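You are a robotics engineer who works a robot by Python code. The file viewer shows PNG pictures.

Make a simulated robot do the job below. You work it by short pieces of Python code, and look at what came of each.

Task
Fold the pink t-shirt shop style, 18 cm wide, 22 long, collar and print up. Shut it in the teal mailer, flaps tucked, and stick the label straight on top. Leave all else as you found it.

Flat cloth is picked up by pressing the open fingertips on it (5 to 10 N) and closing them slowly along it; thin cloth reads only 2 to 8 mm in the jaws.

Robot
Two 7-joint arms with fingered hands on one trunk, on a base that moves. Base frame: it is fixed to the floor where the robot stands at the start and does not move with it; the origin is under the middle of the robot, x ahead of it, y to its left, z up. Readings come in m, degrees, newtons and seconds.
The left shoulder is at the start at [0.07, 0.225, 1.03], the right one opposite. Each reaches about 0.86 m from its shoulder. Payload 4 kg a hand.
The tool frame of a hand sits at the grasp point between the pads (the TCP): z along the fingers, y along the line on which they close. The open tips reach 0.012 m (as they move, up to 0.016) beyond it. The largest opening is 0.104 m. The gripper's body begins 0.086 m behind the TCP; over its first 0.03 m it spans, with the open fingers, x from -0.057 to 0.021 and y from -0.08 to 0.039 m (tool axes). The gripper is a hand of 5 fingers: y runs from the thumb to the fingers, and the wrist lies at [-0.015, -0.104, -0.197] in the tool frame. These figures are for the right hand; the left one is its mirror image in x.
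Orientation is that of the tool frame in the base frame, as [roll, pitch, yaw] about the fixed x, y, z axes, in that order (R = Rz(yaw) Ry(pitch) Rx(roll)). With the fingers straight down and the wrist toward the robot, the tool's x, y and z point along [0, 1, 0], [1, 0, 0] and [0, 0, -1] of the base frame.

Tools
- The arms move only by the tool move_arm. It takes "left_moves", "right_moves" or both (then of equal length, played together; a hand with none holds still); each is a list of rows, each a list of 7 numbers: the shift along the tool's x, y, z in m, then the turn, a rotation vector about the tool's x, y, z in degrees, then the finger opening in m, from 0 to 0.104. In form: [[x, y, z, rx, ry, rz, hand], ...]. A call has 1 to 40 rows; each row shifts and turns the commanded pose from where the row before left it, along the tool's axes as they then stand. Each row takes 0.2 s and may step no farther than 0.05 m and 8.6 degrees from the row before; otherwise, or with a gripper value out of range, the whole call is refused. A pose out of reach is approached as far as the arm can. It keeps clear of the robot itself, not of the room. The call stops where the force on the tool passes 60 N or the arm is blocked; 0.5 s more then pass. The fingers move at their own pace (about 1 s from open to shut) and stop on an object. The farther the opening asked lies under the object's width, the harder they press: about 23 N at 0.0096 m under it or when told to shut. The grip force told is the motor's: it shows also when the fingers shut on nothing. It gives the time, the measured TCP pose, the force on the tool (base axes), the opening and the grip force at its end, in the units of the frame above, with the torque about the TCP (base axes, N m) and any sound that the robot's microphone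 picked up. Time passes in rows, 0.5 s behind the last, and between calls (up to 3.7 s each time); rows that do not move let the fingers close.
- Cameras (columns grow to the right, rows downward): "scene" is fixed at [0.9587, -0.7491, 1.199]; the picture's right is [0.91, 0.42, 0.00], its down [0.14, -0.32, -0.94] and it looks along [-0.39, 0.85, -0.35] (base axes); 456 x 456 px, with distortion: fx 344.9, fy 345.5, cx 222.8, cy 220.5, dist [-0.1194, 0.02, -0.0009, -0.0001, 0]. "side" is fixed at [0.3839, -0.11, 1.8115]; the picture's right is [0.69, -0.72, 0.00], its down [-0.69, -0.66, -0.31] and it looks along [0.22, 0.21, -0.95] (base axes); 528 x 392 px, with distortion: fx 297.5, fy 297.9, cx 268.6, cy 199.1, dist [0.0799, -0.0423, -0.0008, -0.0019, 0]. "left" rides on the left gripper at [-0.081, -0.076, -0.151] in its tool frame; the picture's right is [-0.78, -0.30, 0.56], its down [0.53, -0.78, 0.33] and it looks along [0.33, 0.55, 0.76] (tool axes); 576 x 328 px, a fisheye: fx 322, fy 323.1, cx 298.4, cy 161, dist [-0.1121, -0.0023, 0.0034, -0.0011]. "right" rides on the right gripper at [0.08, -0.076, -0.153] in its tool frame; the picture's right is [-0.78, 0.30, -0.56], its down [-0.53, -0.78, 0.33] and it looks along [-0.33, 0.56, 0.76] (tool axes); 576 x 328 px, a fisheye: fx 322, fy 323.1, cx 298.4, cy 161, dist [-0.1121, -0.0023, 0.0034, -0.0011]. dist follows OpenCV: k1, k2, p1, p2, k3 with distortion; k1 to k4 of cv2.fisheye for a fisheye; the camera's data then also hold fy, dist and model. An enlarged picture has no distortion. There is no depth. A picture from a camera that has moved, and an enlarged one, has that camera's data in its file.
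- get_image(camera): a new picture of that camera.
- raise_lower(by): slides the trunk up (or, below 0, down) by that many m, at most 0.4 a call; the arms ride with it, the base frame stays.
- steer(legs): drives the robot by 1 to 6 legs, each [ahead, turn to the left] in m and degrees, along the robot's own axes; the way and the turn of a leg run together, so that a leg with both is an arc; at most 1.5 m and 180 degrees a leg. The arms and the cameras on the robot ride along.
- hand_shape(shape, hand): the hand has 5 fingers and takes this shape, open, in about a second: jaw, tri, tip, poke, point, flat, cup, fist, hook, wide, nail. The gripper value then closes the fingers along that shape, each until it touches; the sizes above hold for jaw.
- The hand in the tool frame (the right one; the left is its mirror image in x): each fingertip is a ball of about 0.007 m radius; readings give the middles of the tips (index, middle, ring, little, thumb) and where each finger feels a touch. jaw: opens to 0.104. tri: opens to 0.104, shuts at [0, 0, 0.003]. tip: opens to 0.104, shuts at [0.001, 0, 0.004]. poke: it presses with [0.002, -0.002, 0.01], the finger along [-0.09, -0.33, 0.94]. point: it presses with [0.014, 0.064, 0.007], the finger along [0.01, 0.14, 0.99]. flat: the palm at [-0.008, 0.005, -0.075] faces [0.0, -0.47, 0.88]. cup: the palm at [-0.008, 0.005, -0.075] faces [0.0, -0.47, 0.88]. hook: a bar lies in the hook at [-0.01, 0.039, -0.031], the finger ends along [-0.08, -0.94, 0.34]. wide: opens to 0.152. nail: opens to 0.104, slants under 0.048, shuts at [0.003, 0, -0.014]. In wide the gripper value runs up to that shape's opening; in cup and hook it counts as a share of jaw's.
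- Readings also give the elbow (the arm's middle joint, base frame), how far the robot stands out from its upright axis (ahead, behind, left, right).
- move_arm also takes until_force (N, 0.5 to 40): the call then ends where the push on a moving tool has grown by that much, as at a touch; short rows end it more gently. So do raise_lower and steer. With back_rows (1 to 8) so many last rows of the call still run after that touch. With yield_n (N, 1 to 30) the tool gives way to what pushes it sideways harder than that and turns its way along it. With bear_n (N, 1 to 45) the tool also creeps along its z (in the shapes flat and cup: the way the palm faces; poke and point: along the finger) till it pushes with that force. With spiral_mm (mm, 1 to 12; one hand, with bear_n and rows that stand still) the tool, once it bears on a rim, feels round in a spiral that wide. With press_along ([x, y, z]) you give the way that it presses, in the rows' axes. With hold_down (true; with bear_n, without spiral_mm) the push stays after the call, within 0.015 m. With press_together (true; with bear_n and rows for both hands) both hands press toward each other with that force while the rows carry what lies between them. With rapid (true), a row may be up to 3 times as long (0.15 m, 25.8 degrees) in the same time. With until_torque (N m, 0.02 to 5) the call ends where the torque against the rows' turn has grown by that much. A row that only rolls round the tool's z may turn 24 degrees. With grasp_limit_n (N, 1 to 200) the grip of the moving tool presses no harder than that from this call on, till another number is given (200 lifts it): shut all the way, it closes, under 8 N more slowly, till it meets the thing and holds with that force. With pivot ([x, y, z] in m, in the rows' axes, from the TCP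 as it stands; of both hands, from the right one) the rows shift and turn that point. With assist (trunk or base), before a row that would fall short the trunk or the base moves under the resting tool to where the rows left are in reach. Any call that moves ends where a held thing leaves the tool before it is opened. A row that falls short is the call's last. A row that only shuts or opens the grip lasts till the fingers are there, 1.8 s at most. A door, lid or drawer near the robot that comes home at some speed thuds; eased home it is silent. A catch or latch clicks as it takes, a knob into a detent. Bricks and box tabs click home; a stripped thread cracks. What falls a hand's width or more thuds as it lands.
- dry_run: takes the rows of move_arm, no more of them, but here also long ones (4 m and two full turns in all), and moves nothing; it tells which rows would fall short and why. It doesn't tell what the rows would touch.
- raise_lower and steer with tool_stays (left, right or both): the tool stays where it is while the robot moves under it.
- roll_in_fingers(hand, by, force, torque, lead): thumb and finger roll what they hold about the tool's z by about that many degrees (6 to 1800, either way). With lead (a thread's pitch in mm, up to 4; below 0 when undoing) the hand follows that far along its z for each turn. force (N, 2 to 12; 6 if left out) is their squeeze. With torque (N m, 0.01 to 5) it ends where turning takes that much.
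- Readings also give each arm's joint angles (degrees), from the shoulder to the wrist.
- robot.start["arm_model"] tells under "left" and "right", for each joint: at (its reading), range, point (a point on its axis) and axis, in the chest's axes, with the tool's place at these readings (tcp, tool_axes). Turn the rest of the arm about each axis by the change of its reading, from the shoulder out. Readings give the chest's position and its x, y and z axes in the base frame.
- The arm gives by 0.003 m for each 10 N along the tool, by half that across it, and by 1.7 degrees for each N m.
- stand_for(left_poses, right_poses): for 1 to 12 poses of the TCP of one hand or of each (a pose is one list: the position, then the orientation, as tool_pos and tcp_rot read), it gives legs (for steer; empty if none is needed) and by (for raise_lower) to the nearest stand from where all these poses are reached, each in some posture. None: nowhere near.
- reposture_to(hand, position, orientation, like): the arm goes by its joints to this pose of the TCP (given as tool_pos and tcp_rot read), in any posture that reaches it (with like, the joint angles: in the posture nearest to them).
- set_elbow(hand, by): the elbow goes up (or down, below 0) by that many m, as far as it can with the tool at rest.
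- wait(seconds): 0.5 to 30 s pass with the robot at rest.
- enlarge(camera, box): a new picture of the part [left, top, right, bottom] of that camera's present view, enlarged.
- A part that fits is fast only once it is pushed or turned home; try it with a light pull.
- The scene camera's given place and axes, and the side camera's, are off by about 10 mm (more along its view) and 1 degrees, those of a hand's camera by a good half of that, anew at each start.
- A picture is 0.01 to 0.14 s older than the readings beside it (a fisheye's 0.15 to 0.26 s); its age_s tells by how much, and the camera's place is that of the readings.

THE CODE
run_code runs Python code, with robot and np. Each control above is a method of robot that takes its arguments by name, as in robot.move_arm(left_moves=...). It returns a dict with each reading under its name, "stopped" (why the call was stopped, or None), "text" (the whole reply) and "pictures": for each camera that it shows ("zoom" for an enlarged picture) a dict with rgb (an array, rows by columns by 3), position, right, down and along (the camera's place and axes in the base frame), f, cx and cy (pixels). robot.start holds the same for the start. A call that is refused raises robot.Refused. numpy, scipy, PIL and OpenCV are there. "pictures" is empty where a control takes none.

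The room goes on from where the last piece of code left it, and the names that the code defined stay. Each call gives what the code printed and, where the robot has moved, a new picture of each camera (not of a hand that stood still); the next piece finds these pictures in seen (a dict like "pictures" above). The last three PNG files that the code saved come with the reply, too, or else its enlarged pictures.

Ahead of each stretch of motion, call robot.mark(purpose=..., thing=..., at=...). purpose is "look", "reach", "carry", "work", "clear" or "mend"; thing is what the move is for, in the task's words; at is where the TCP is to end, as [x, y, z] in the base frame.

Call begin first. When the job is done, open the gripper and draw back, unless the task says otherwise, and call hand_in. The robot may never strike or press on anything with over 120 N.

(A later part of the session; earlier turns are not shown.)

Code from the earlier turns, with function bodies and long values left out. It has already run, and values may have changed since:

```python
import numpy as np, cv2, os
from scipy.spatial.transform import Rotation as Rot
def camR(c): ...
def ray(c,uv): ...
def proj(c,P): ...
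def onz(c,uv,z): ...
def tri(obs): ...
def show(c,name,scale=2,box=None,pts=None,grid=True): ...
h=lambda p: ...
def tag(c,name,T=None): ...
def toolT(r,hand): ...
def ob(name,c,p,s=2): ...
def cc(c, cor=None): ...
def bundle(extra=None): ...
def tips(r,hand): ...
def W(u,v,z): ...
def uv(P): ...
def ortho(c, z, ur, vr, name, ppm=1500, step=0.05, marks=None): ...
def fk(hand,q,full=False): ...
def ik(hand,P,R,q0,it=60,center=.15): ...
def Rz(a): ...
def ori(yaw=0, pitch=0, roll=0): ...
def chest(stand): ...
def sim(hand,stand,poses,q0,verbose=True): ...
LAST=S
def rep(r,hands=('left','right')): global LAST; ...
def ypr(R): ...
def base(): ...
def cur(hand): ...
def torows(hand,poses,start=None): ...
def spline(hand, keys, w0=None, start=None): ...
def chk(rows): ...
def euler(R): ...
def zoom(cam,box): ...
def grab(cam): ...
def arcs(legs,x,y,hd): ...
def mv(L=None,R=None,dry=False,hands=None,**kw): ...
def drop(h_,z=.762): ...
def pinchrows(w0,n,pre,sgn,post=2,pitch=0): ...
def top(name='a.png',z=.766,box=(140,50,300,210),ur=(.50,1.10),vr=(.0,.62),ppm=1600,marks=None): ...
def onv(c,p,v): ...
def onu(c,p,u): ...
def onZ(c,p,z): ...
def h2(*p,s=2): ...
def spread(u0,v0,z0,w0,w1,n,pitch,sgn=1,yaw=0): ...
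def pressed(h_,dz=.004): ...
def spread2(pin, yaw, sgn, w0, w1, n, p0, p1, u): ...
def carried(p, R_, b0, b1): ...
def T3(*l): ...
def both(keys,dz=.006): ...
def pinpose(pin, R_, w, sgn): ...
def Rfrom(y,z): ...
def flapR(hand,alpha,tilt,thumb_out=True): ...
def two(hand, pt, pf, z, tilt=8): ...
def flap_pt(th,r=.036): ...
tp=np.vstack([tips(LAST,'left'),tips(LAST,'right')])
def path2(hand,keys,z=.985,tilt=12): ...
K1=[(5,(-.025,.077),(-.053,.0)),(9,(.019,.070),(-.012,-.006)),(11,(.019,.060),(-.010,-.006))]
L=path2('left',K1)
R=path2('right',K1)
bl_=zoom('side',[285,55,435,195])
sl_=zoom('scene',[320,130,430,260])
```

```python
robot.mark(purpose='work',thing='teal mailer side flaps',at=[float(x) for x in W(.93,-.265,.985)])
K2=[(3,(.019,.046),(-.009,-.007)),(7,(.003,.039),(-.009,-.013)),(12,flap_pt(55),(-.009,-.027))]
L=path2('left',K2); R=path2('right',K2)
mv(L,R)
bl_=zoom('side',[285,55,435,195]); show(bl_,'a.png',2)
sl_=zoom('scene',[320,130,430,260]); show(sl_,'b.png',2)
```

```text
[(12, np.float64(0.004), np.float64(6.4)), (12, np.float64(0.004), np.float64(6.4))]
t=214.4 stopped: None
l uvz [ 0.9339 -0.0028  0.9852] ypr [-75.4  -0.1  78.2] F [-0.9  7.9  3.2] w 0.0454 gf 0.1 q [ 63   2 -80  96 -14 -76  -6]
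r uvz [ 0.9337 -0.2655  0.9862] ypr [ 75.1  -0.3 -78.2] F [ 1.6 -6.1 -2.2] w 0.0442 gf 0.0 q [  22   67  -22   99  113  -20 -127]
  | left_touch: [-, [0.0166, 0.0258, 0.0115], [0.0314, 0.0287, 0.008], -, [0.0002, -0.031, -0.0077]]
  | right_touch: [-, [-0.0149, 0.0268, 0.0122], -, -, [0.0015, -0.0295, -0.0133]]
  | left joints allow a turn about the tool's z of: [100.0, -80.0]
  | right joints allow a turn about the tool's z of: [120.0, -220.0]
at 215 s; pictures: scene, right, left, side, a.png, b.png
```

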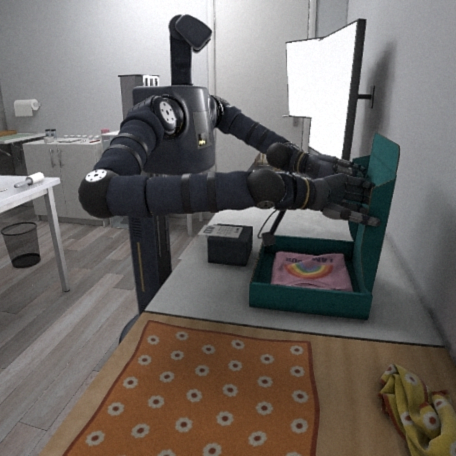

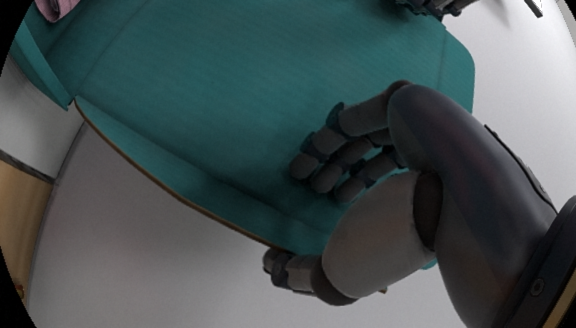

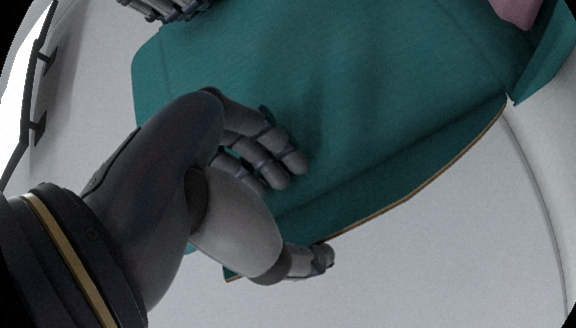

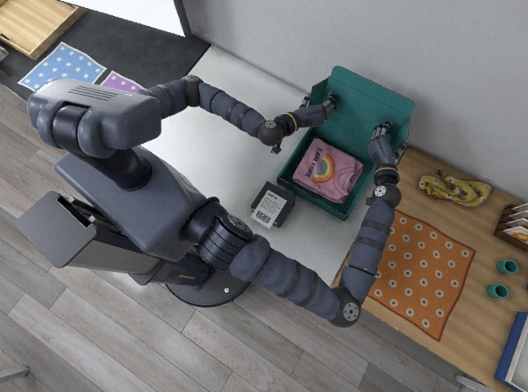

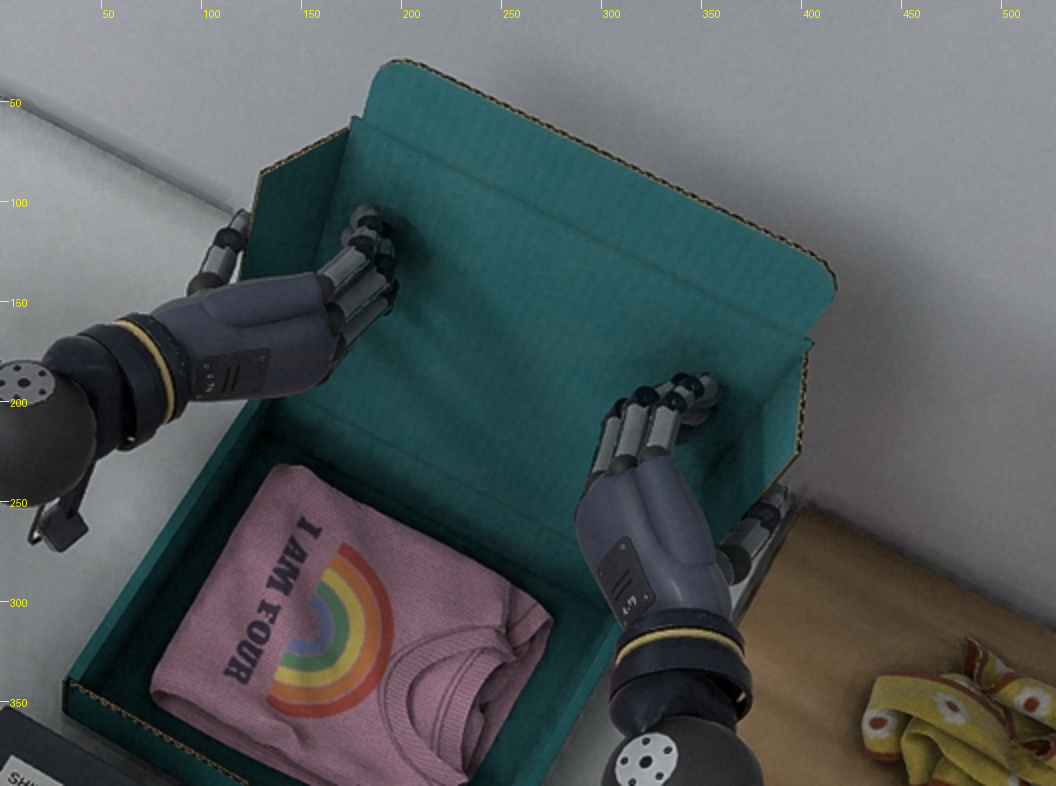

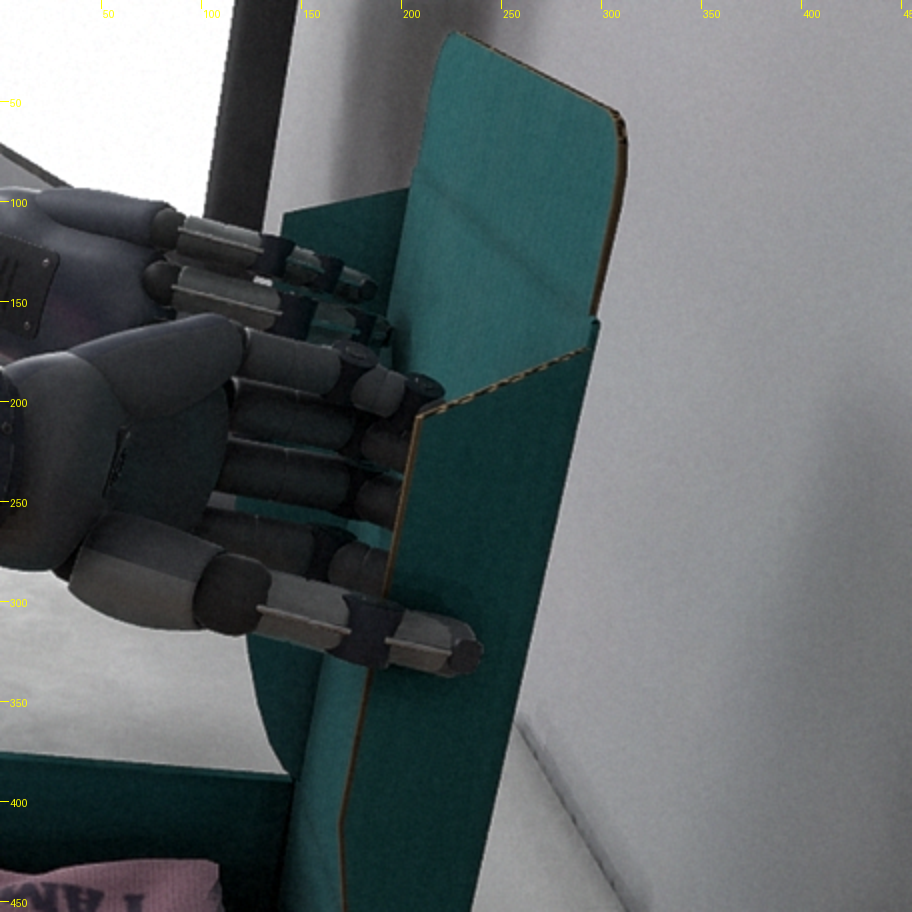

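```python
robot.mark(purpose='work',thing='teal mailer side flaps',at=[float(x) for x in W(.925,-.24,.985)])
K3=[(4,flap_pt(88),(-.011,-.046)),(8,flap_pt(120),(-.016,-.066)),(10,flap_pt(120),(-.016,-.066)),(14,flap_pt(82),(-.018,-.05))]
L=path2('left',K3); R=path2('right',K3)
mv(L,R)
bl_=zoom('side',[285,55,435,195]); show(bl_,'a.png',2)
sl_=zoom('scene',[320,130,430,260]); show(sl_,'b.png',2)
```

```text
[(14, np.float64(0.008), np.float64(3.4)), (14, np.float64(0.008), np.float64(3.3))]
t=218.3 stopped: None
l uvz [ 0.9231 -0.0242  0.9863] ypr [-75.6   0.3  78. ] F [-0.4  3.9 -0.2] w 0.0506 gf 0.0 q [ 68  -1 -86  93 -11 -78   0]
r uvz [ 0.923  -0.2435  0.9847] ypr [ 76.   -0.1 -77.8] F [ 0.3 -0.5 -1.9] w 0.0518 gf 0.1 q [  21   70  -25  104  110  -16 -122]
  | left_touch: [-, -, -, -, [-0.0002, -0.0286, -0.0049]]
  | right_touch: [-, -, -, -, [0.0002, -0.0287, -0.0041]]
  | left joints allow a turn about the tool's z of: [90.0, -70.0]
  | right joints allow a turn about the tool's z of: [120.0, -220.0]
at 218 s; pictures: scene, right, left, side, a.png, b.png
```

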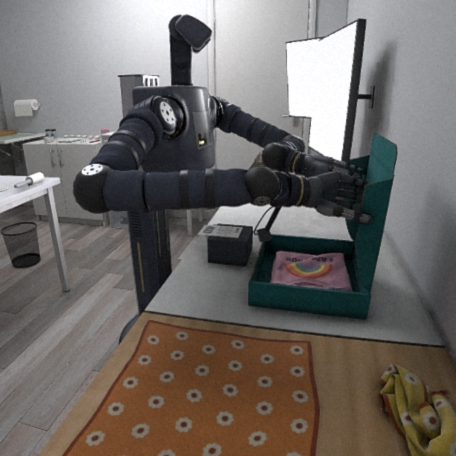

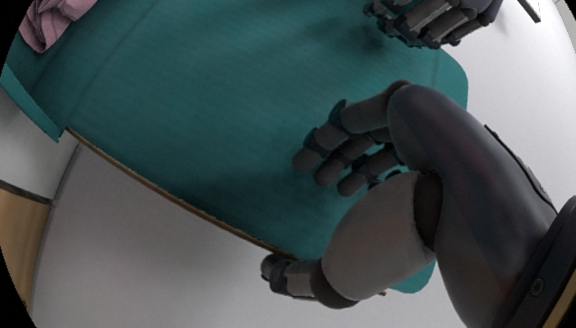

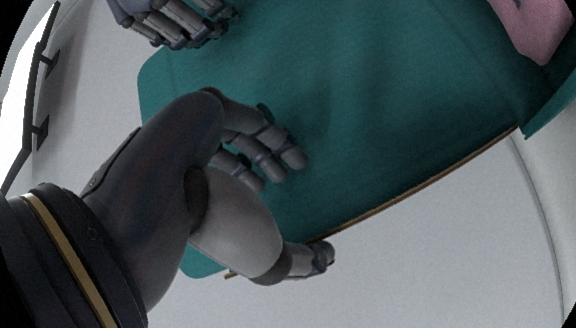

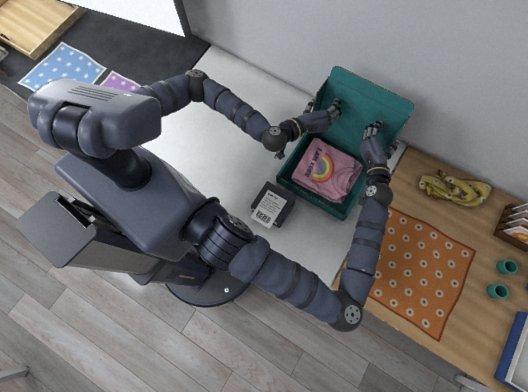

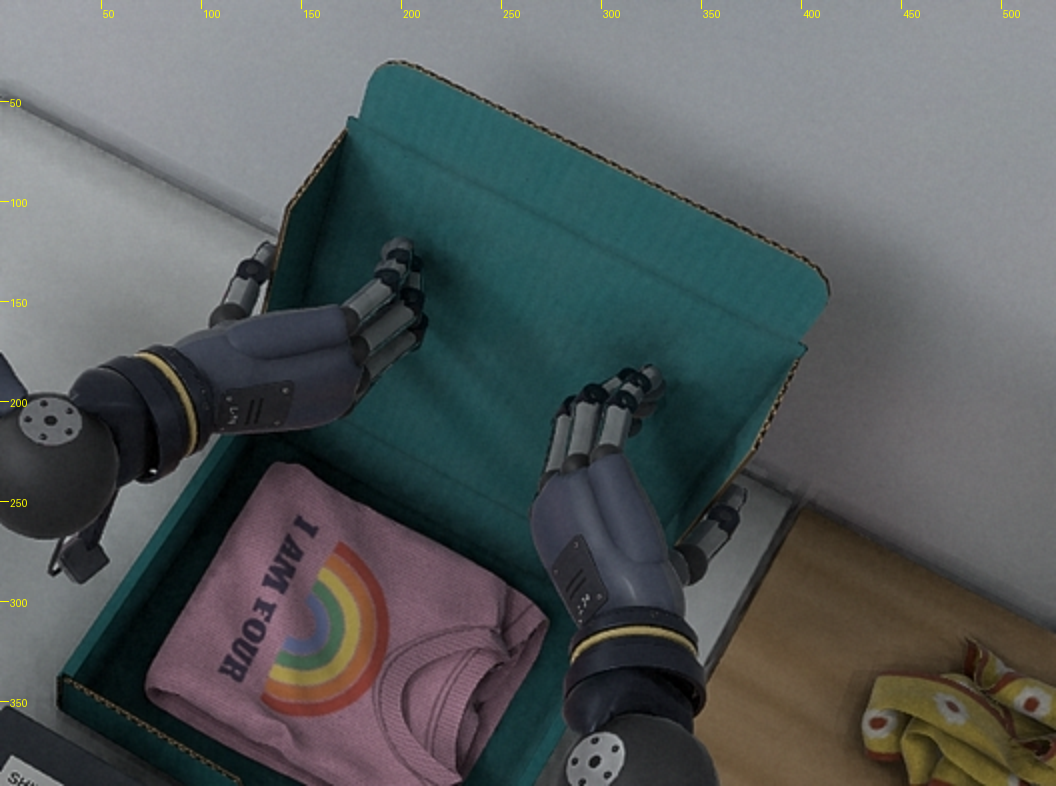

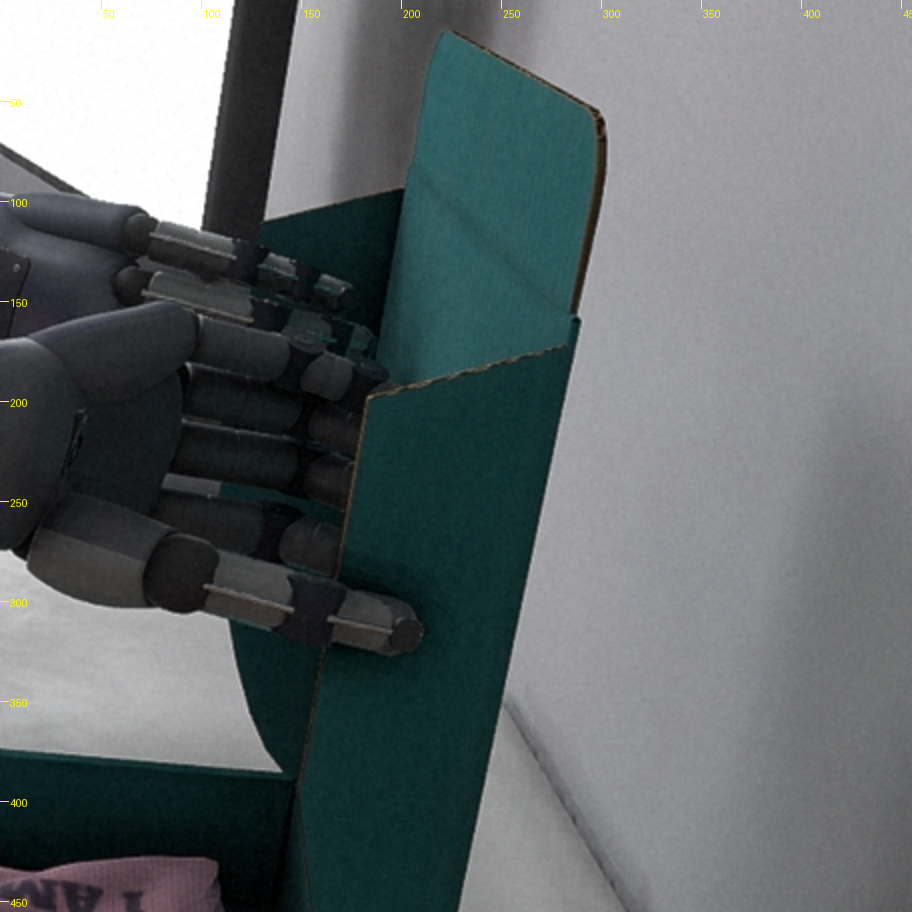

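```python
LP={'RF':((368,397),(755,452)),'RC':((577,317),(806,346)),'LF':((262,222),(288,208)),'LC':((408,168),(350,117))}
Q={k:T3((sl_,a,2),(bl_,c,2)) for k,(a,c) in LP.items()}
for k in Q: print(k,Q[k])
d=Q['RF'][0]-Q['RC'][0]; print('right',np.degrees(np.arctan2(-d[0],-d[1])))
d=Q['LF'][0]-Q['LC'][0]; print('left',np.degrees(np.arctan2(-d[0],d[1])))
print(LAST['left_moment'],LAST['right_moment'])
```

```text
RF (array([ 0.9046, -0.2683,  1.0463]), array([0.0002, 0.0002]))
RC (array([ 0.9549, -0.2624,  1.0694]), array([0.0002, 0.0002]))
LF (array([0.9078, 0.0022, 1.0464]), array([0.0002, 0.0002]))
LC (array([ 0.9561, -0.0037,  1.0694]), array([0.0005, 0.0005]))
right 83.30999100764024
left 83.0356392521452
[-0.32, -0.52, -0.48] [0.2, -0.33, 0.0]
at 218 s; pictures: none, as the robot has not moved
```

```python
robot.mark(purpose='work',thing='teal mailer side flaps',at=[float(x) for x in W(.925,-.215,.985)])
U0=.954
K4=[(3,flap_pt(112,.035),(-.018,-.064)),(8,flap_pt(142,.034),(-.021,-.076))]
L=path2('left',K4); R=path2('right',K4)
r=mv(L,R,dry=True)
if 'every row' in r['text']:
    mv(L,R)
    bl_=zoom('side',[285,55,435,195]); show(bl_,'a.png',2)
    sl_=zoom('scene',[320,130,430,260]); show(sl_,'b.png',2)
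```

```text
[(8, np.float64(0.006), np.float64(3.1)), (8, np.float64(0.006), np.float64(3.1))]
every row is in reach
left fingertips at the last pose, as now bent (base frame): [[0.931, 0.106, 0.979], [0.935, 0.107, 0.995], [0.934, 0.107, 1.013], [0.927, 0.101, 1.03], [0.91, 0.167, 0.985]]
right fingertips at the last pose, as now bent (base frame): [[0.951, 0.011, 0.979], [0.954, 0.012, 0.996], [0.954, 0.012, 1.013], [0.945, 0.014, 1.03], [0.956, -0.055, 0.985]]
[(8, np.float64(0.006), np.float64(3.1)), (8, np.float64(0.006), np.float64(3.1))]
t=220.4 stopped: None
l uvz [ 0.9262 -0.0533  0.9851] ypr [-82.   -0.2  78.1] F [-1.9  4.8  1.3] w 0.039 gf 0.1 q [ 69  -2 -86  90  -9 -70  -1]
r uvz [ 0.9268 -0.215   0.9854] ypr [ 81.9  -0.1 -78. ] F [ 1.9 -0.7 -1.7] w 0.0384 gf 0.2 q [  26   69  -28  103  120  -20 -133]
  | left joints allow a turn about the tool's z of: [80.0, -70.0]
  | right joints allow a turn about the tool's z of: [120.0, -220.0]
at 221 s; pictures: scene, right, left, side, a.png, b.png
```

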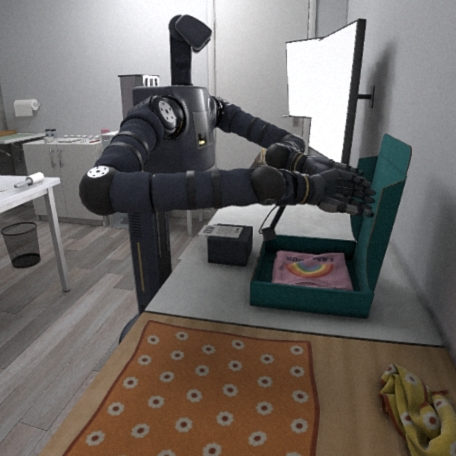

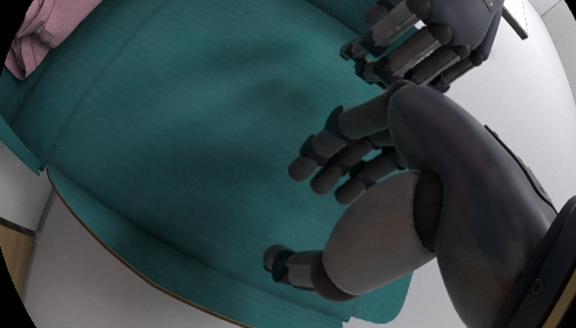

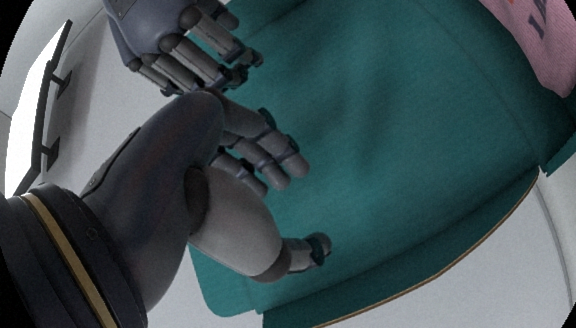

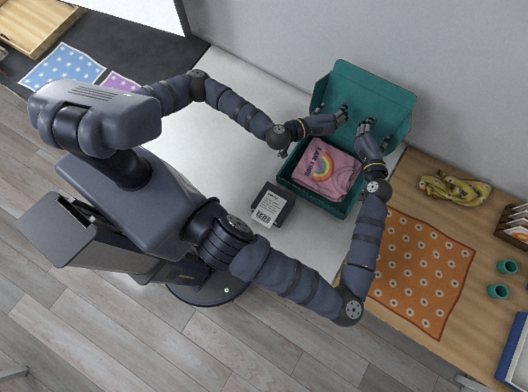

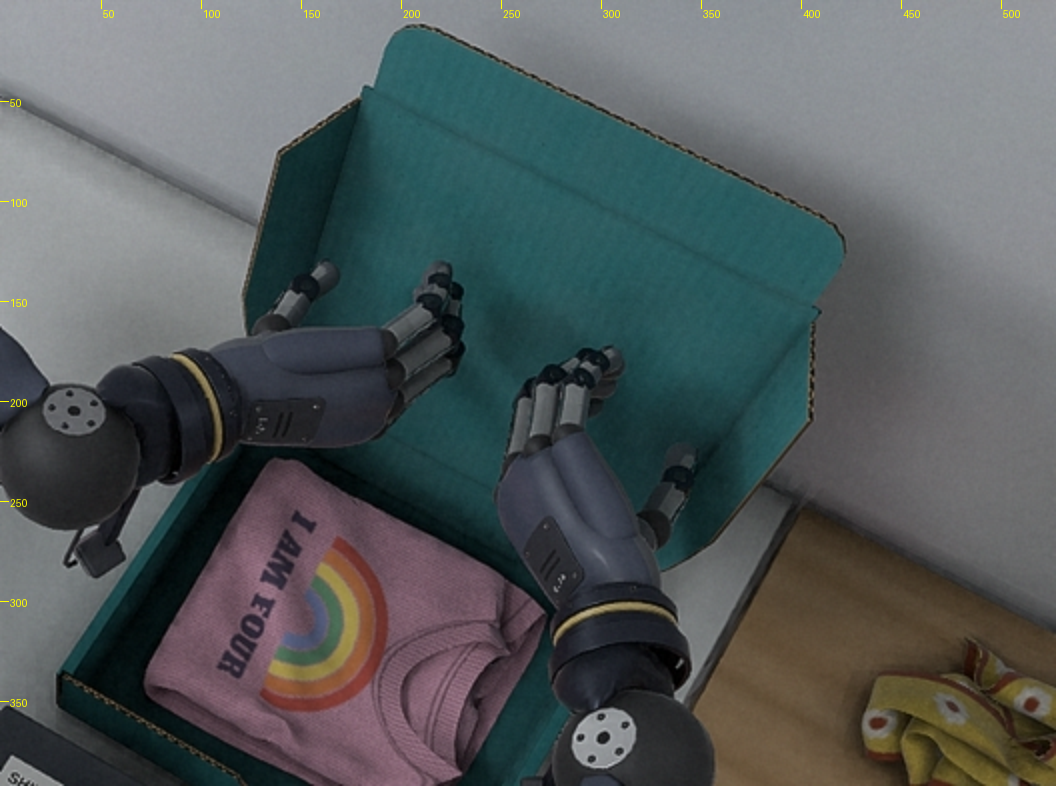

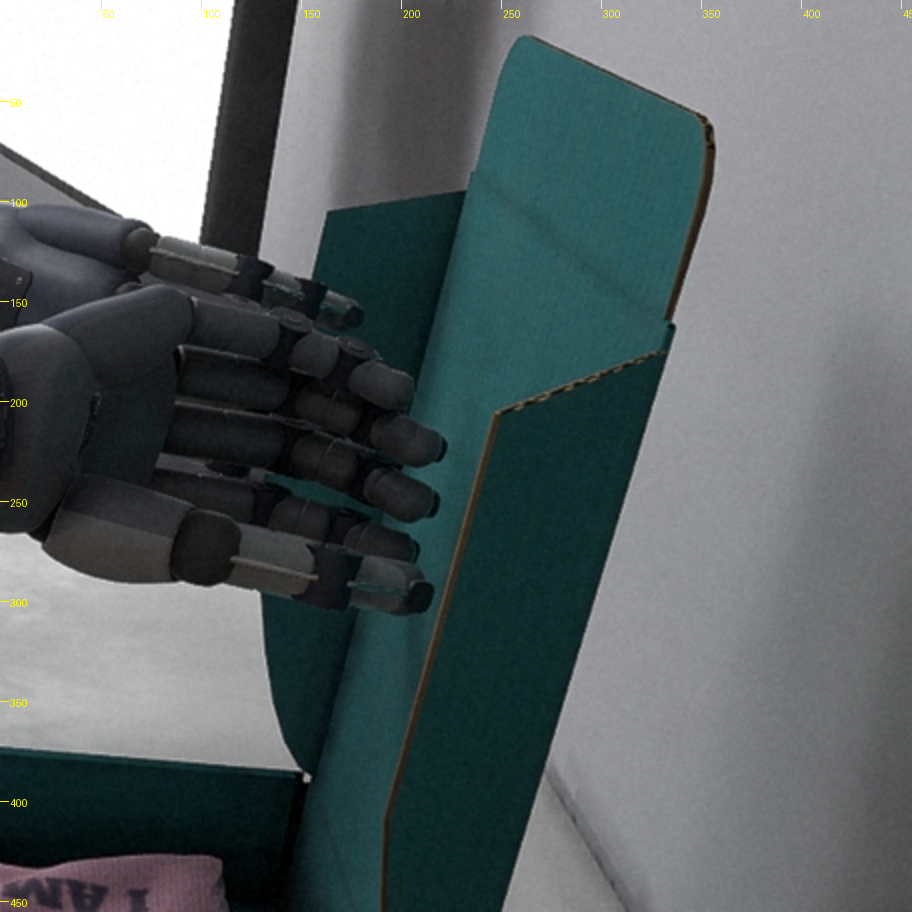

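```python
LP={'RF':((497,413),(810,420)),'RC':((672,322),(819,311)),'LF':((328,212),(279,153)),'LC':((473,171),(364,87)),'RT':((386,818),(714,540))}
Q={k:T3((sl_,a,2),(bl_,c,2)) for k,(a,c) in LP.items()}
for k in Q: print(k,Q[k])
d=Q['RF'][0]-Q['RC'][0]; print('right',np.degrees(np.arctan2(-d[0],-d[1])))
d=Q['LF'][0]-Q['LC'][0]; print('left',np.degrees(np.arctan2(-d[0],d[1])))
sb=zoom('scene',[240,225,390,325]); show(sb,'a.png',2)
bb=zoom('side',[265,115,395,235]); show(bb,'b.png',2)
zr=zoom('right',[0,60,260,328]); show(zr,'c.png',2)
```

```text
RF (array([ 0.9342, -0.284 ,  1.0477]), array([0.0002, 0.0002]))
RC (array([ 0.9784, -0.2598,  1.0682]), array([0.0004, 0.0004]))
LF (array([0.9343, 0.0229, 1.0477]), array([0.0001, 0.0001]))
LC (array([ 0.9786, -0.0004,  1.068 ]), array([0.0001, 0.0001]))
RT (array([ 0.923 , -0.2847,  0.9306]), array([0.0009, 0.0009]))
right 61.29879638153733
left 62.257453381825854
at 221 s; pictures: a.png, b.png, c.png
```

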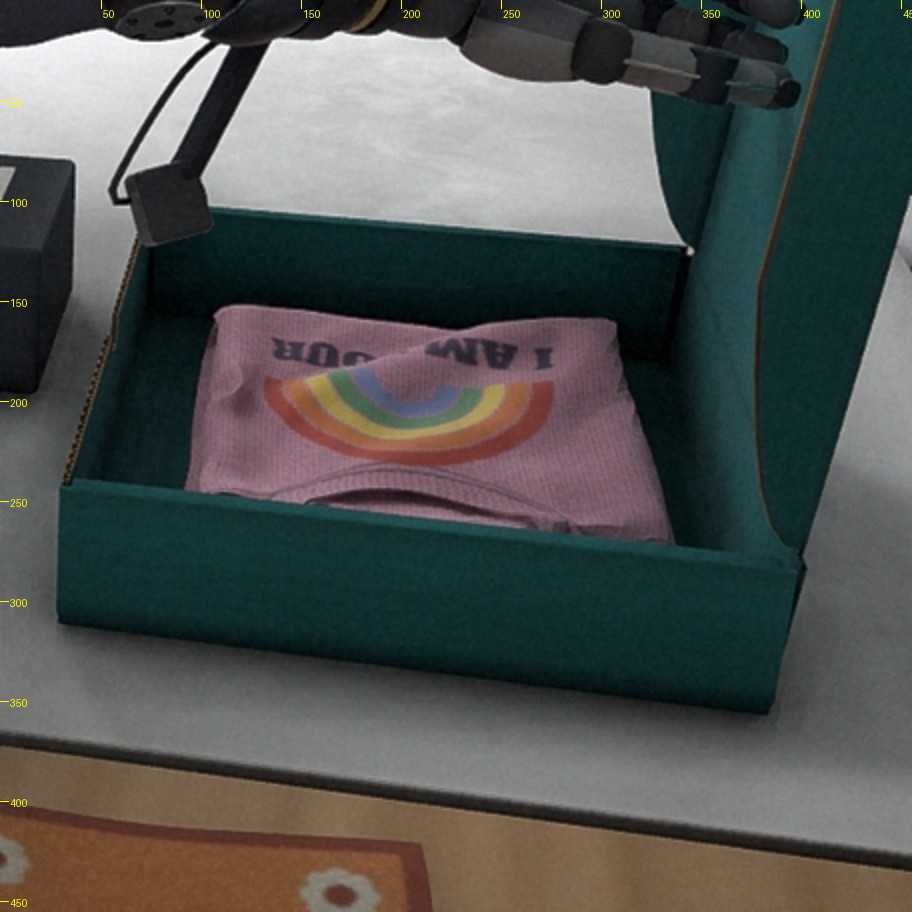

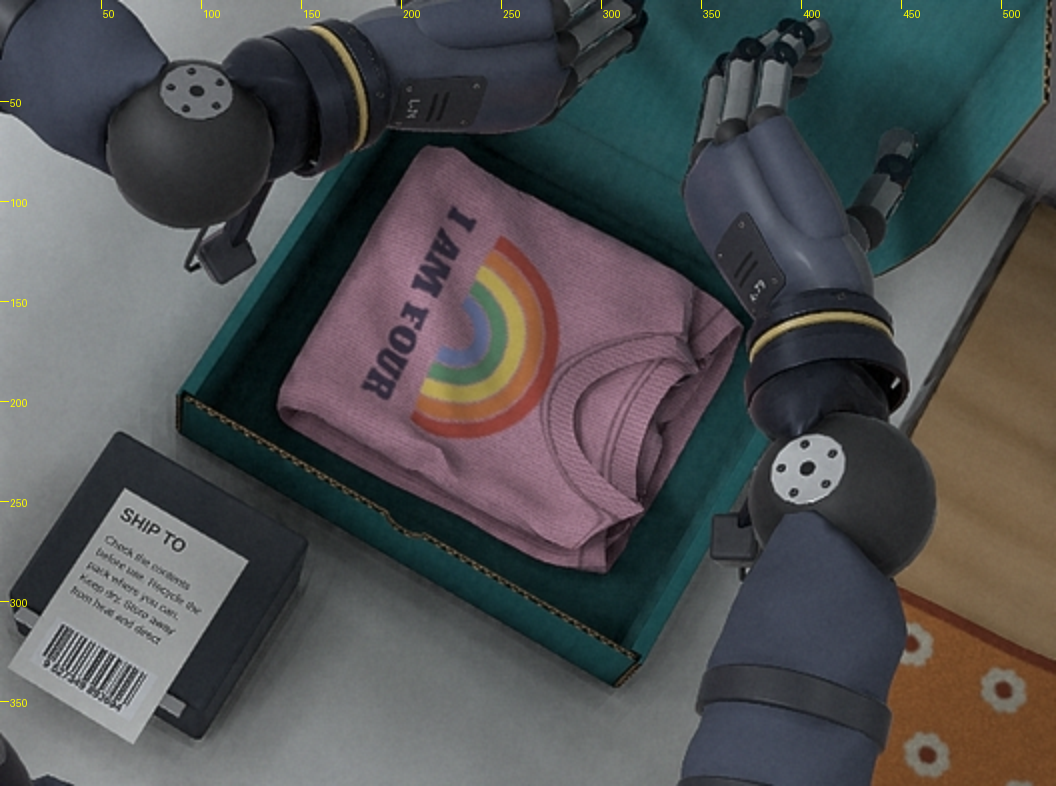

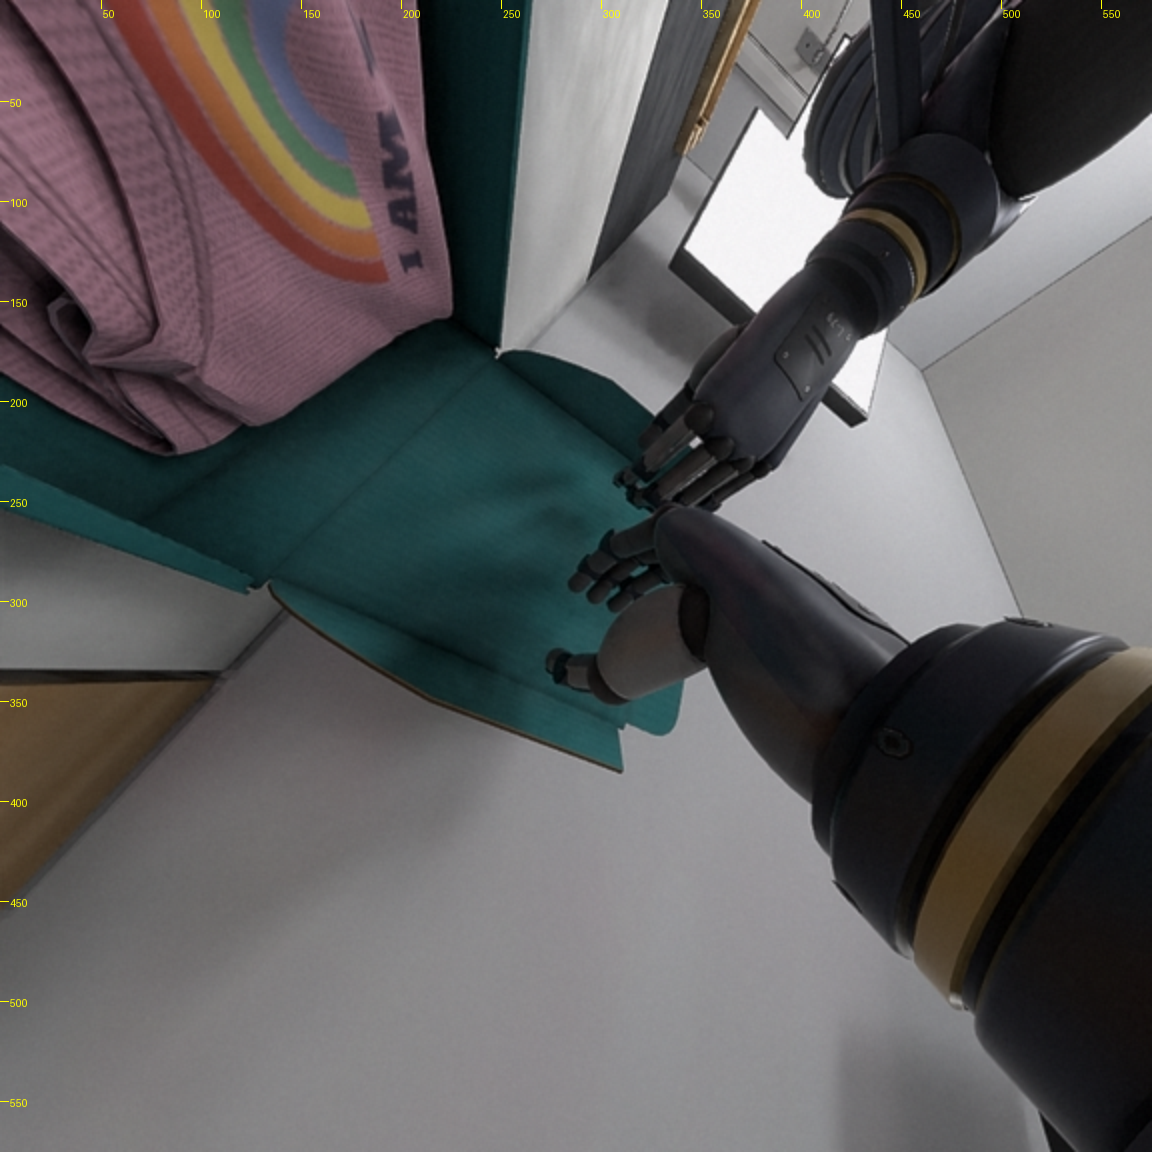

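```python
def handpts(hand,pose):
    p,R_,w=pose; k=np.clip(w/.104,0,1); m=1 if hand=='right' else -1; out={}
    def chain(x,pts,rad):
        P=[];r=[]
        for (a,ra),(b_,rb) in zip(zip(pts,rad),list(zip(pts,rad))[1:]):
            for t in np.linspace(0,1,6): P.append([m*x,*(np.array(a)*(1-t)+np.array(b_)*t)]); r.append(ra*(1-t)+rb*t)
        return np.array(P),np.array(r)
    li=lambda a,b_:tuple(np.array(a)*(1-k)+np.array(b_)*k)
    f=[(w/2+.007,.004),li((.022,-.012),(.064,-.02)),li((.036,-.035),(.062,-.048)),(.028,-.088)]
    for nm,x,dz in (('index',.006,0),('middle',-.011,0),('ring',-.028,-.004),('little',-.043,-.017)):
        out[nm]=chain(x,[(a,b_+dz*(1 if i<3 else .5)) for i,(a,b_) in enumerate(f)],[.007,.008,.009,.010])
    out['thumb']=chain(0,[(-w/2-.007,.003),li((-.021,-.016),(-.059,-.02)),li((-.034,-.05),(-.056,-.055)),(-.045,-.10)],[.007,.009,.012,.02])
    out['palm']=(np.array([[m*x,y,z] for x in (.005,-.02,-.04) for y,z in ((.01,-.095),(-.025,-.115),(-.06,-.15))]),np.full(9,.02))
    out['cam']=(np.array([[m*.08,-.076,-.153]]),np.array([.025])); out['wrist']=(np.array([[-m*.015,-.104,-.197]]),np.array([.048]))
    Ru=np.column_stack([uv(R_[:,i]) for i in range(3)])
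    return {k_:(np.array(p)+P@Ru.T,r) for k_,(P,r) in out.items()}
BX=dict(uh=.952,zh=.820,vl=-.0005,vr=-.260,L=.248)
def lidax(phi):
    f=np.radians(phi); return np.array([-np.cos(f),0,np.sin(f)]),np.array([np.sin(f),0,np.cos(f)])
def panels(phi,ths,thf):
    a,n=lidax(phi); H=np.array([BX['uh'],0,BX['zh']]); ev=np.array([0,1.,0]); P={}
    P['lid']=(H+BX['vr']*ev,a*BX['L'],ev*(BX['vl']-BX['vr']))
    t=np.radians(ths)
    P['flapL']=(H+BX['vl']*ev+a*.06,a*.166,(ev*np.cos(t)-n*np.sin(t))*.049)
    P['flapR']=(H+BX['vr']*ev+a*.06,a*.166,(-ev*np.cos(t)-n*np.sin(t))*.049)
    t=np.radians(thf); P['front']=(H+(BX['vr']+.004)*ev+a*BX['L'],(a*np.cos(t)-n*np.sin(t))*.052,ev*(BX['vl']-BX['vr']-.008))
    for nm,v_ in (('wallL',BX['vl']+.005),('wallR',BX['vr']-.005)): P[nm]=(np.array([BX['uh']-.255,v_,.76]),np.array([.255,0,0]),np.array([0,0,.06]))
    P['wallF']=(np.array([BX['uh']-.253,BX['vr'],.76]),np.array([0,.26,0]),np.array([0,0,.06]))
    return P
def clear(hand,pose,phi,ths,thf,lim=.008):
    res=[]
    for nm,(P,r) in handpts(hand,pose).items():
        for pn,(o,e1,e2) in panels(phi,ths,thf).items():
            d=P-o; s1=np.clip(d@e1/(e1@e1),0,1); s2=np.clip(d@e2/(e2@e2),0,1)
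            g=np.linalg.norm(d-s1[:,None]*e1-s2[:,None]*e2,axis=1)-r-.0015; i=g.argmin()
            if g[i]<lim: res.append('%s[%d]-%s %.0f'%(nm,i,pn,g[i]*1000))
    return res
def lidpt(phi,a_,n_,v_):
    a,n=lidax(phi); return np.array([BX['uh'],v_,BX['zh']])+a*a_+n*n_
def byindex(hand,P,R_,w):
    m=1 if hand=='right' else -1
    return (np.array(P)-uv(R_@np.array([m*.006,w/2+.007,.004])),R_,w)
RA=ori(-45,15,35); wA=.06; vA=-.11
def frontpose(phi,th,r=.036,R_=None):
    n_,a_=flap_pt(th,r); return byindex('left',lidpt(phi,BX['L']+a_,n_,vA),RA if R_ is None else R_,wA)
print('hook',clear('left',byindex('left',(1.003,vA,1.112),RA,wA),95.5,62,0,.02))
for phi,th in ((87,0),(87,30),(87,60),(87,90),(87,120),(70,88),(55,88)):
    print(phi,th,frontpose(phi,th)[0].round(3),clear('left',frontpose(phi,th),phi,62,th))
def corner(hand,phi,pt,pf,at=.205,af=.155,roll=0):
    # thumb and middle fingertip as (normal, outward) from the lid's side crease
    s_=1 if hand=='left' else -1; v0=BX['vl'] if hand=='left' else BX['vr']; a,n=lidax(phi)
    T=lidpt(phi,at,pt[0],v0+s_*pt[1]); F=lidpt(phi,af,pf[0],v0+s_*pf[1]); R_=Rfrom(F-T,-n)@Rot.from_euler('y',s_*roll,degrees=True).as_matrix()
    return ((T+F)/2-uv(R_[:,2])*.003,R_,np.linalg.norm(F-T)-.014)
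qr=np.array(LAST['right_joint angles']); ql=np.array(LAST['left_joint angles']); st=base()
for phi,th in ((55,62),(55,100),(35,100),(18,100)):
    for h_ in ('left','right'):
        c=corner(h_,phi,flap_pt(th,.031),(.0105,-.035)); print(h_,phi,th,c[0].round(3),ypr(c[1]).round(),round(c[2],3),clear(h_,c,phi,th,60))
        sim(h_,st,[(c[0],c[1])],ql if h_=='left' else np.array([40,50,-40,80,60,-60,0.]))
```

```text
hook ['index[3]-front 11', 'thumb[0]-front 15']
87 0 [ 0.922 -0.082  1.101] ['index[5]-front -3', 'middle[3]-front 8']
87 30 [ 0.903 -0.082  1.1  ] ['index[0]-front 1']
87 60 [ 0.887 -0.082  1.09 ] ['index[0]-front 2']
87 90 [ 0.878 -0.082  1.073] ['index[0]-front 2']
87 120 [ 0.879 -0.082  1.053] ['index[0]-front 2', 'middle[0]-front 5']
70 88 [ 0.805 -0.082  1.048] ['index[0]-front 1', 'middle[0]-front 8']
55 88 [ 0.749 -0.082  1.009] ['index[0]-front 1', 'middle[0]-front 5']
left 55 62 [ 0.846 -0.006  0.966] [-64. -32. -47.] 0.07 ['index[2]-lid -7', 'middle[2]-lid -7', 'ring[1]-lid -8', 'little[0]-lid 1', 'little[0]-flapL 5']
l [ 0.85 -0.01  0.97] [ 80  -7 -63  38 100 -93  16] err 0.000 0.0 elb [0.76 0.3  1.09]
right 55 62 [ 0.846 -0.254  0.966] [ 64. -32.  47.] 0.07 ['index[2]-lid -7', 'middle[2]-lid -7', 'ring[1]-lid -8', 'little[0]-lid 1', 'little[0]-flapR 5']
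r [ 0.85 -0.25  0.97] [  87   28  -68   18   90 -113  -48] err 0.024 13.6 elb [ 0.66 -0.22  1.13]
left 55 100 [ 0.842 -0.016  0.963] [-54. -40. -42.] 0.063 ['index[3]-lid -8', 'middle[3]-lid -8', 'ring[2]-lid -8', 'ring[0]-flapL 7', 'little[0]-lid -3', 'little[0]-flapL -1', 'thumb[2]-lid 1', 'thumb[2]-flapL 1']
l [ 0.84 -0.02  0.96] [ 81  -9 -66  38  97 -94  27] err 0.000 0.0 elb [0.75 0.29 1.1 ]
right 55 100 [ 0.842 -0.245  0.963] [ 54. -40.  42.] 0.063 ['index[3]-lid -8', 'middle[3]-lid -8', 'ring[2]-lid -8', 'ring[0]-flapR 7', 'little[0]-lid -3', 'little[0]-flapR -1', 'thumb[2]-lid 1', 'thumb[2]-flapR 1']
r [ 0.84 -0.24  0.96] [  89   21  -81    7   95 -113  -46] err 0.026 7.0 elb [ 0.68 -0.19  1.14]
left 35 100 [ 0.8   -0.016  0.917] [-44. -27. -23.] 0.063 ['index[3]-lid -8', 'middle[3]-lid -8', 'ring[2]-lid -8', 'ring[0]-flapL 7', 'little[0]-lid -3', 'little[0]-flapL -1', 'thumb[2]-lid 1', 'thumb[2]-flapL 1']
l [ 0.8  -0.02  0.92] [ 76   2 -73  75  81 -81  45] err 0.000 0.0 elb [0.76 0.35 1.06]
right 35 100 [ 0.8   -0.245  0.917] [ 44. -27.  23.] 0.063 ['index[3]-lid -8', 'middle[3]-lid -8', 'ring[2]-lid -8', 'ring[0]-flapR 7', 'little[0]-lid -3', 'little[0]-flapR -1', 'thumb[2]-lid 1', 'thumb[2]-flapR 1']
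r [ 0.8  -0.24  0.92] [ 78  56 -74  70 104 -95 -24] err 0.000 0.0 elb [ 0.54 -0.33  1.1 ]
left 18 100 [ 0.778 -0.016  0.868] [-40. -14. -11.] 0.063 ['index[3]-lid -8', 'middle[3]-lid -8', 'ring[2]-lid -8', 'ring[0]-flapL 7', 'little[0]-lid -3', 'little[0]-flapL -1', 'thumb[2]-lid 1', 'thumb[2]-flapL 1']
l [ 0.78 -0.02  0.87] [ 67   4 -75  92  55 -81  55] err 0.000 0.0 elb [0.75 0.36 1.02]
right 18 100 [ 0.778 -0.245  0.868] [ 40. -14.  11.] 0.063 ['index[3]-lid -8', 'middle[3]-lid -8', 'ring[2]-lid -8', 'ring[0]-flapR 7', 'little[0]-lid -3', 'little[0]-flapR -1', 'thumb[2]-lid 1', 'thumb[2]-flapR 1']
r [ 0.78 -0.24  0.87] [ 50  66 -48  90  95 -79 -26] err 0.000 0.0 elb [ 0.46 -0.35  1.06]
at 221 s; pictures: none, as the robot has not moved
```

```python
def Ryz(y,z):
    y=np.array(W(*y),float); z=np.array(W(*z),float); y/=np.linalg.norm(y); z=z-y*(y@z); z/=np.linalg.norm(z)
    return np.column_stack([np.cross(y,z),y,z])
def corner(hand,phi,pt,pf,at=.205,af=.155,roll=0):
    s_=1 if hand=='left' else -1; v0=BX['vl'] if hand=='left' else BX['vr']; a,n=lidax(phi)
    T=lidpt(phi,at,pt[0],v0+s_*pt[1]); F=lidpt(phi,af,pf[0],v0+s_*pf[1]); R_=Ryz(F-T,-n)@Rot.from_euler('y',s_*roll,degrees=True).as_matrix()
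    return ((T+F)/2-uv(R_[:,2])*.003,R_,np.linalg.norm(F-T)-.014)
for phi,th in ((55,62),(55,100),(35,100),(18,100)):
    for h_ in ('left','right'):
        c=corner(h_,phi,flap_pt(th,.031),(.0105,-.035)); print(h_,phi,th,c[0].round(3),ypr(c[1]).round(),round(c[2],3),clear(h_,c,phi,th,60))
        sim(h_,st,[(c[0],c[1])],ql if h_=='left' else np.array([40,50,-40,80,60,-60,0.]))
```

```text
left 55 62 [ 0.846 -0.005  0.966] [-46. -15. -40.] 0.07 ['index[0]-lid 1', 'middle[0]-lid 1', 'ring[0]-lid 5', 'thumb[0]-flapL 1']
l [ 0.85 -0.01  0.97] [ 68   8 -57  77  82 -76  38] err 0.000 0.0 elb [0.76 0.39 1.03]
right 55 62 [ 0.846 -0.255  0.966] [ 46. -15.  40.] 0.07 ['index[0]-lid 1', 'middle[0]-lid 1', 'ring[0]-lid 5', 'thumb[0]-flapR 1']
r [ 0.85 -0.26  0.97] [  83   41  -68   31  112 -110  -38] err 0.000 0.0 elb [ 0.62 -0.28  1.11]
left 55 100 [ 0.841 -0.015  0.964] [-32. -12. -31.] 0.063 ['index[0]-lid 1', 'middle[0]-lid 1', 'ring[0]-lid 4', 'thumb[0]-flapL 2']
l [ 0.84 -0.01  0.96] [ 68   9 -61  88  65 -76  58] err 0.000 0.0 elb [0.76 0.39 1.03]
right 55 100 [ 0.841 -0.246  0.964] [ 32. -12.  31.] 0.063 ['index[0]-lid 1', 'middle[0]-lid 1', 'ring[0]-lid 4', 'thumb[0]-flapR 2']
r [ 0.84 -0.25  0.96] [ 72  55 -56  62 109 -94 -19] err 0.000 0.0 elb [ 0.54 -0.33  1.09]
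left 35 100 [ 0.799 -0.015  0.917] [-31.   5. -21.] 0.063 ['index[0]-lid 1', 'middle[0]-lid 1', 'ring[0]-lid 4', 'thumb[0]-flapL 2']
l [ 0.8  -0.01  0.92] [ 54   9 -62 107  34 -78  61] err 0.000 0.0 elb [0.72 0.4  0.96]
right 35 100 [ 0.799 -0.246  0.917] [31.  5. 21.] 0.063 ['index[0]-lid 1', 'middle[0]-lid 1', 'ring[0]-lid 4', 'thumb[0]-flapR 1']
r [ 0.8  -0.25  0.92] [ 34  66 -23  87 107 -75 -28] err 0.000 0.0 elb [ 0.44 -0.35  1.03]
left 18 100 [ 0.777 -0.015  0.868] [-33.  19. -12.] 0.063 ['index[0]-lid 1', 'middle[0]-lid 1', 'ring[0]-lid 4', 'thumb[0]-flapL 2']
l [ 0.78 -0.01  0.87] [ 37   7 -64 114   4 -74  53] err 0.000 0.0 elb [0.65 0.4  0.88]
right 18 100 [ 0.777 -0.246  0.868] [33. 19. 12.] 0.063 ['index[0]-lid 1', 'middle[0]-lid 1', 'ring[0]-lid 4', 'thumb[0]-flapR 1']
r [ 0.78 -0.25  0.87] [  1  61   4  95 108 -62 -46] err 0.000 0.0 elb [ 0.37 -0.33  0.98]
at 221 s; pictures: none, as the robot has not moved
```

```python
def onplane(c,px,P0,nrm):
    A=onZ(c,px,.7)[0]; B=onZ(c,px,.9)[0]; t=((P0-A)@nrm)/((B-A)@nrm); return A+t*(B-A)
RC=Q['RC'][0]; a,n=lidax(95.3); t=np.radians(61.5); dflap=np.array([0,-np.cos(t),0])-n*np.sin(t); nf=np.cross(a,dflap)
for px in [(800,558),(790,553),(778,542),(765,510),(758,450),(757,380),(761,285)]:
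    P=onplane(sb,h2(px)[0],RC,nf); d=P-(RC-a*.248); print(px,P.round(4),'s %.4f d %.4f ang %.0f'%(d@a,d@dflap,np.degrees(np.arctan2(d@dflap,d@a))))
print('box front right top',T3((sb,(62,485),2),(bb,(641,660),2)),'front left top',T3((sb,(140,215),2),(bb,(178,393),2)))
print('front right bottom',T3((sb,(58,622),2),(bb,(617,686),2)))
print('rear right top',onZ(sb,h2((800,572))[0],.82),'rear right bottom',onZ(sb,h2((770,713))[0],.76))
ortho(bb,.82,(.66,.98),(-.29,.05),'a.png',ppm=3000,step=.02)
```

```text
(800, 558) [ 0.9547 -0.2601  0.8176] s -0.0037 d 0.0005 ang 172
(790, 553) [ 0.9506 -0.2624  0.8205] s -0.0012 d 0.0055 ang 102
(778, 542) [ 0.9454 -0.2655  0.8262] s 0.0039 d 0.0119 ang 72
(765, 510) [ 0.9385 -0.2699  0.8406] s 0.0177 d 0.0213 ang 50
(758, 450) [ 0.9322 -0.2746  0.8658] s 0.0422 d 0.0311 ang 36
(757, 380) [ 0.9275 -0.2786  0.8937] s 0.0695 d 0.0393 ang 29
(761, 285) [ 0.9233 -0.2827  0.9297] s 0.1050 d 0.0479 ang 25
box front right top (array([ 0.6961, -0.2705,  0.8205]), array([0.0004, 0.0004])) front left top (array([0.6957, 0.0125, 0.8141]), array([0.0032, 0.0032]))
front right bottom (array([ 0.6963, -0.2714,  0.7614]), array([0.0007, 0.0007]))
rear right top [[ 0.952  -0.2735  0.82  ]] rear right bottom [[ 0.9509 -0.2709  0.76  ]]
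at 221 s; pictures: a.png
```

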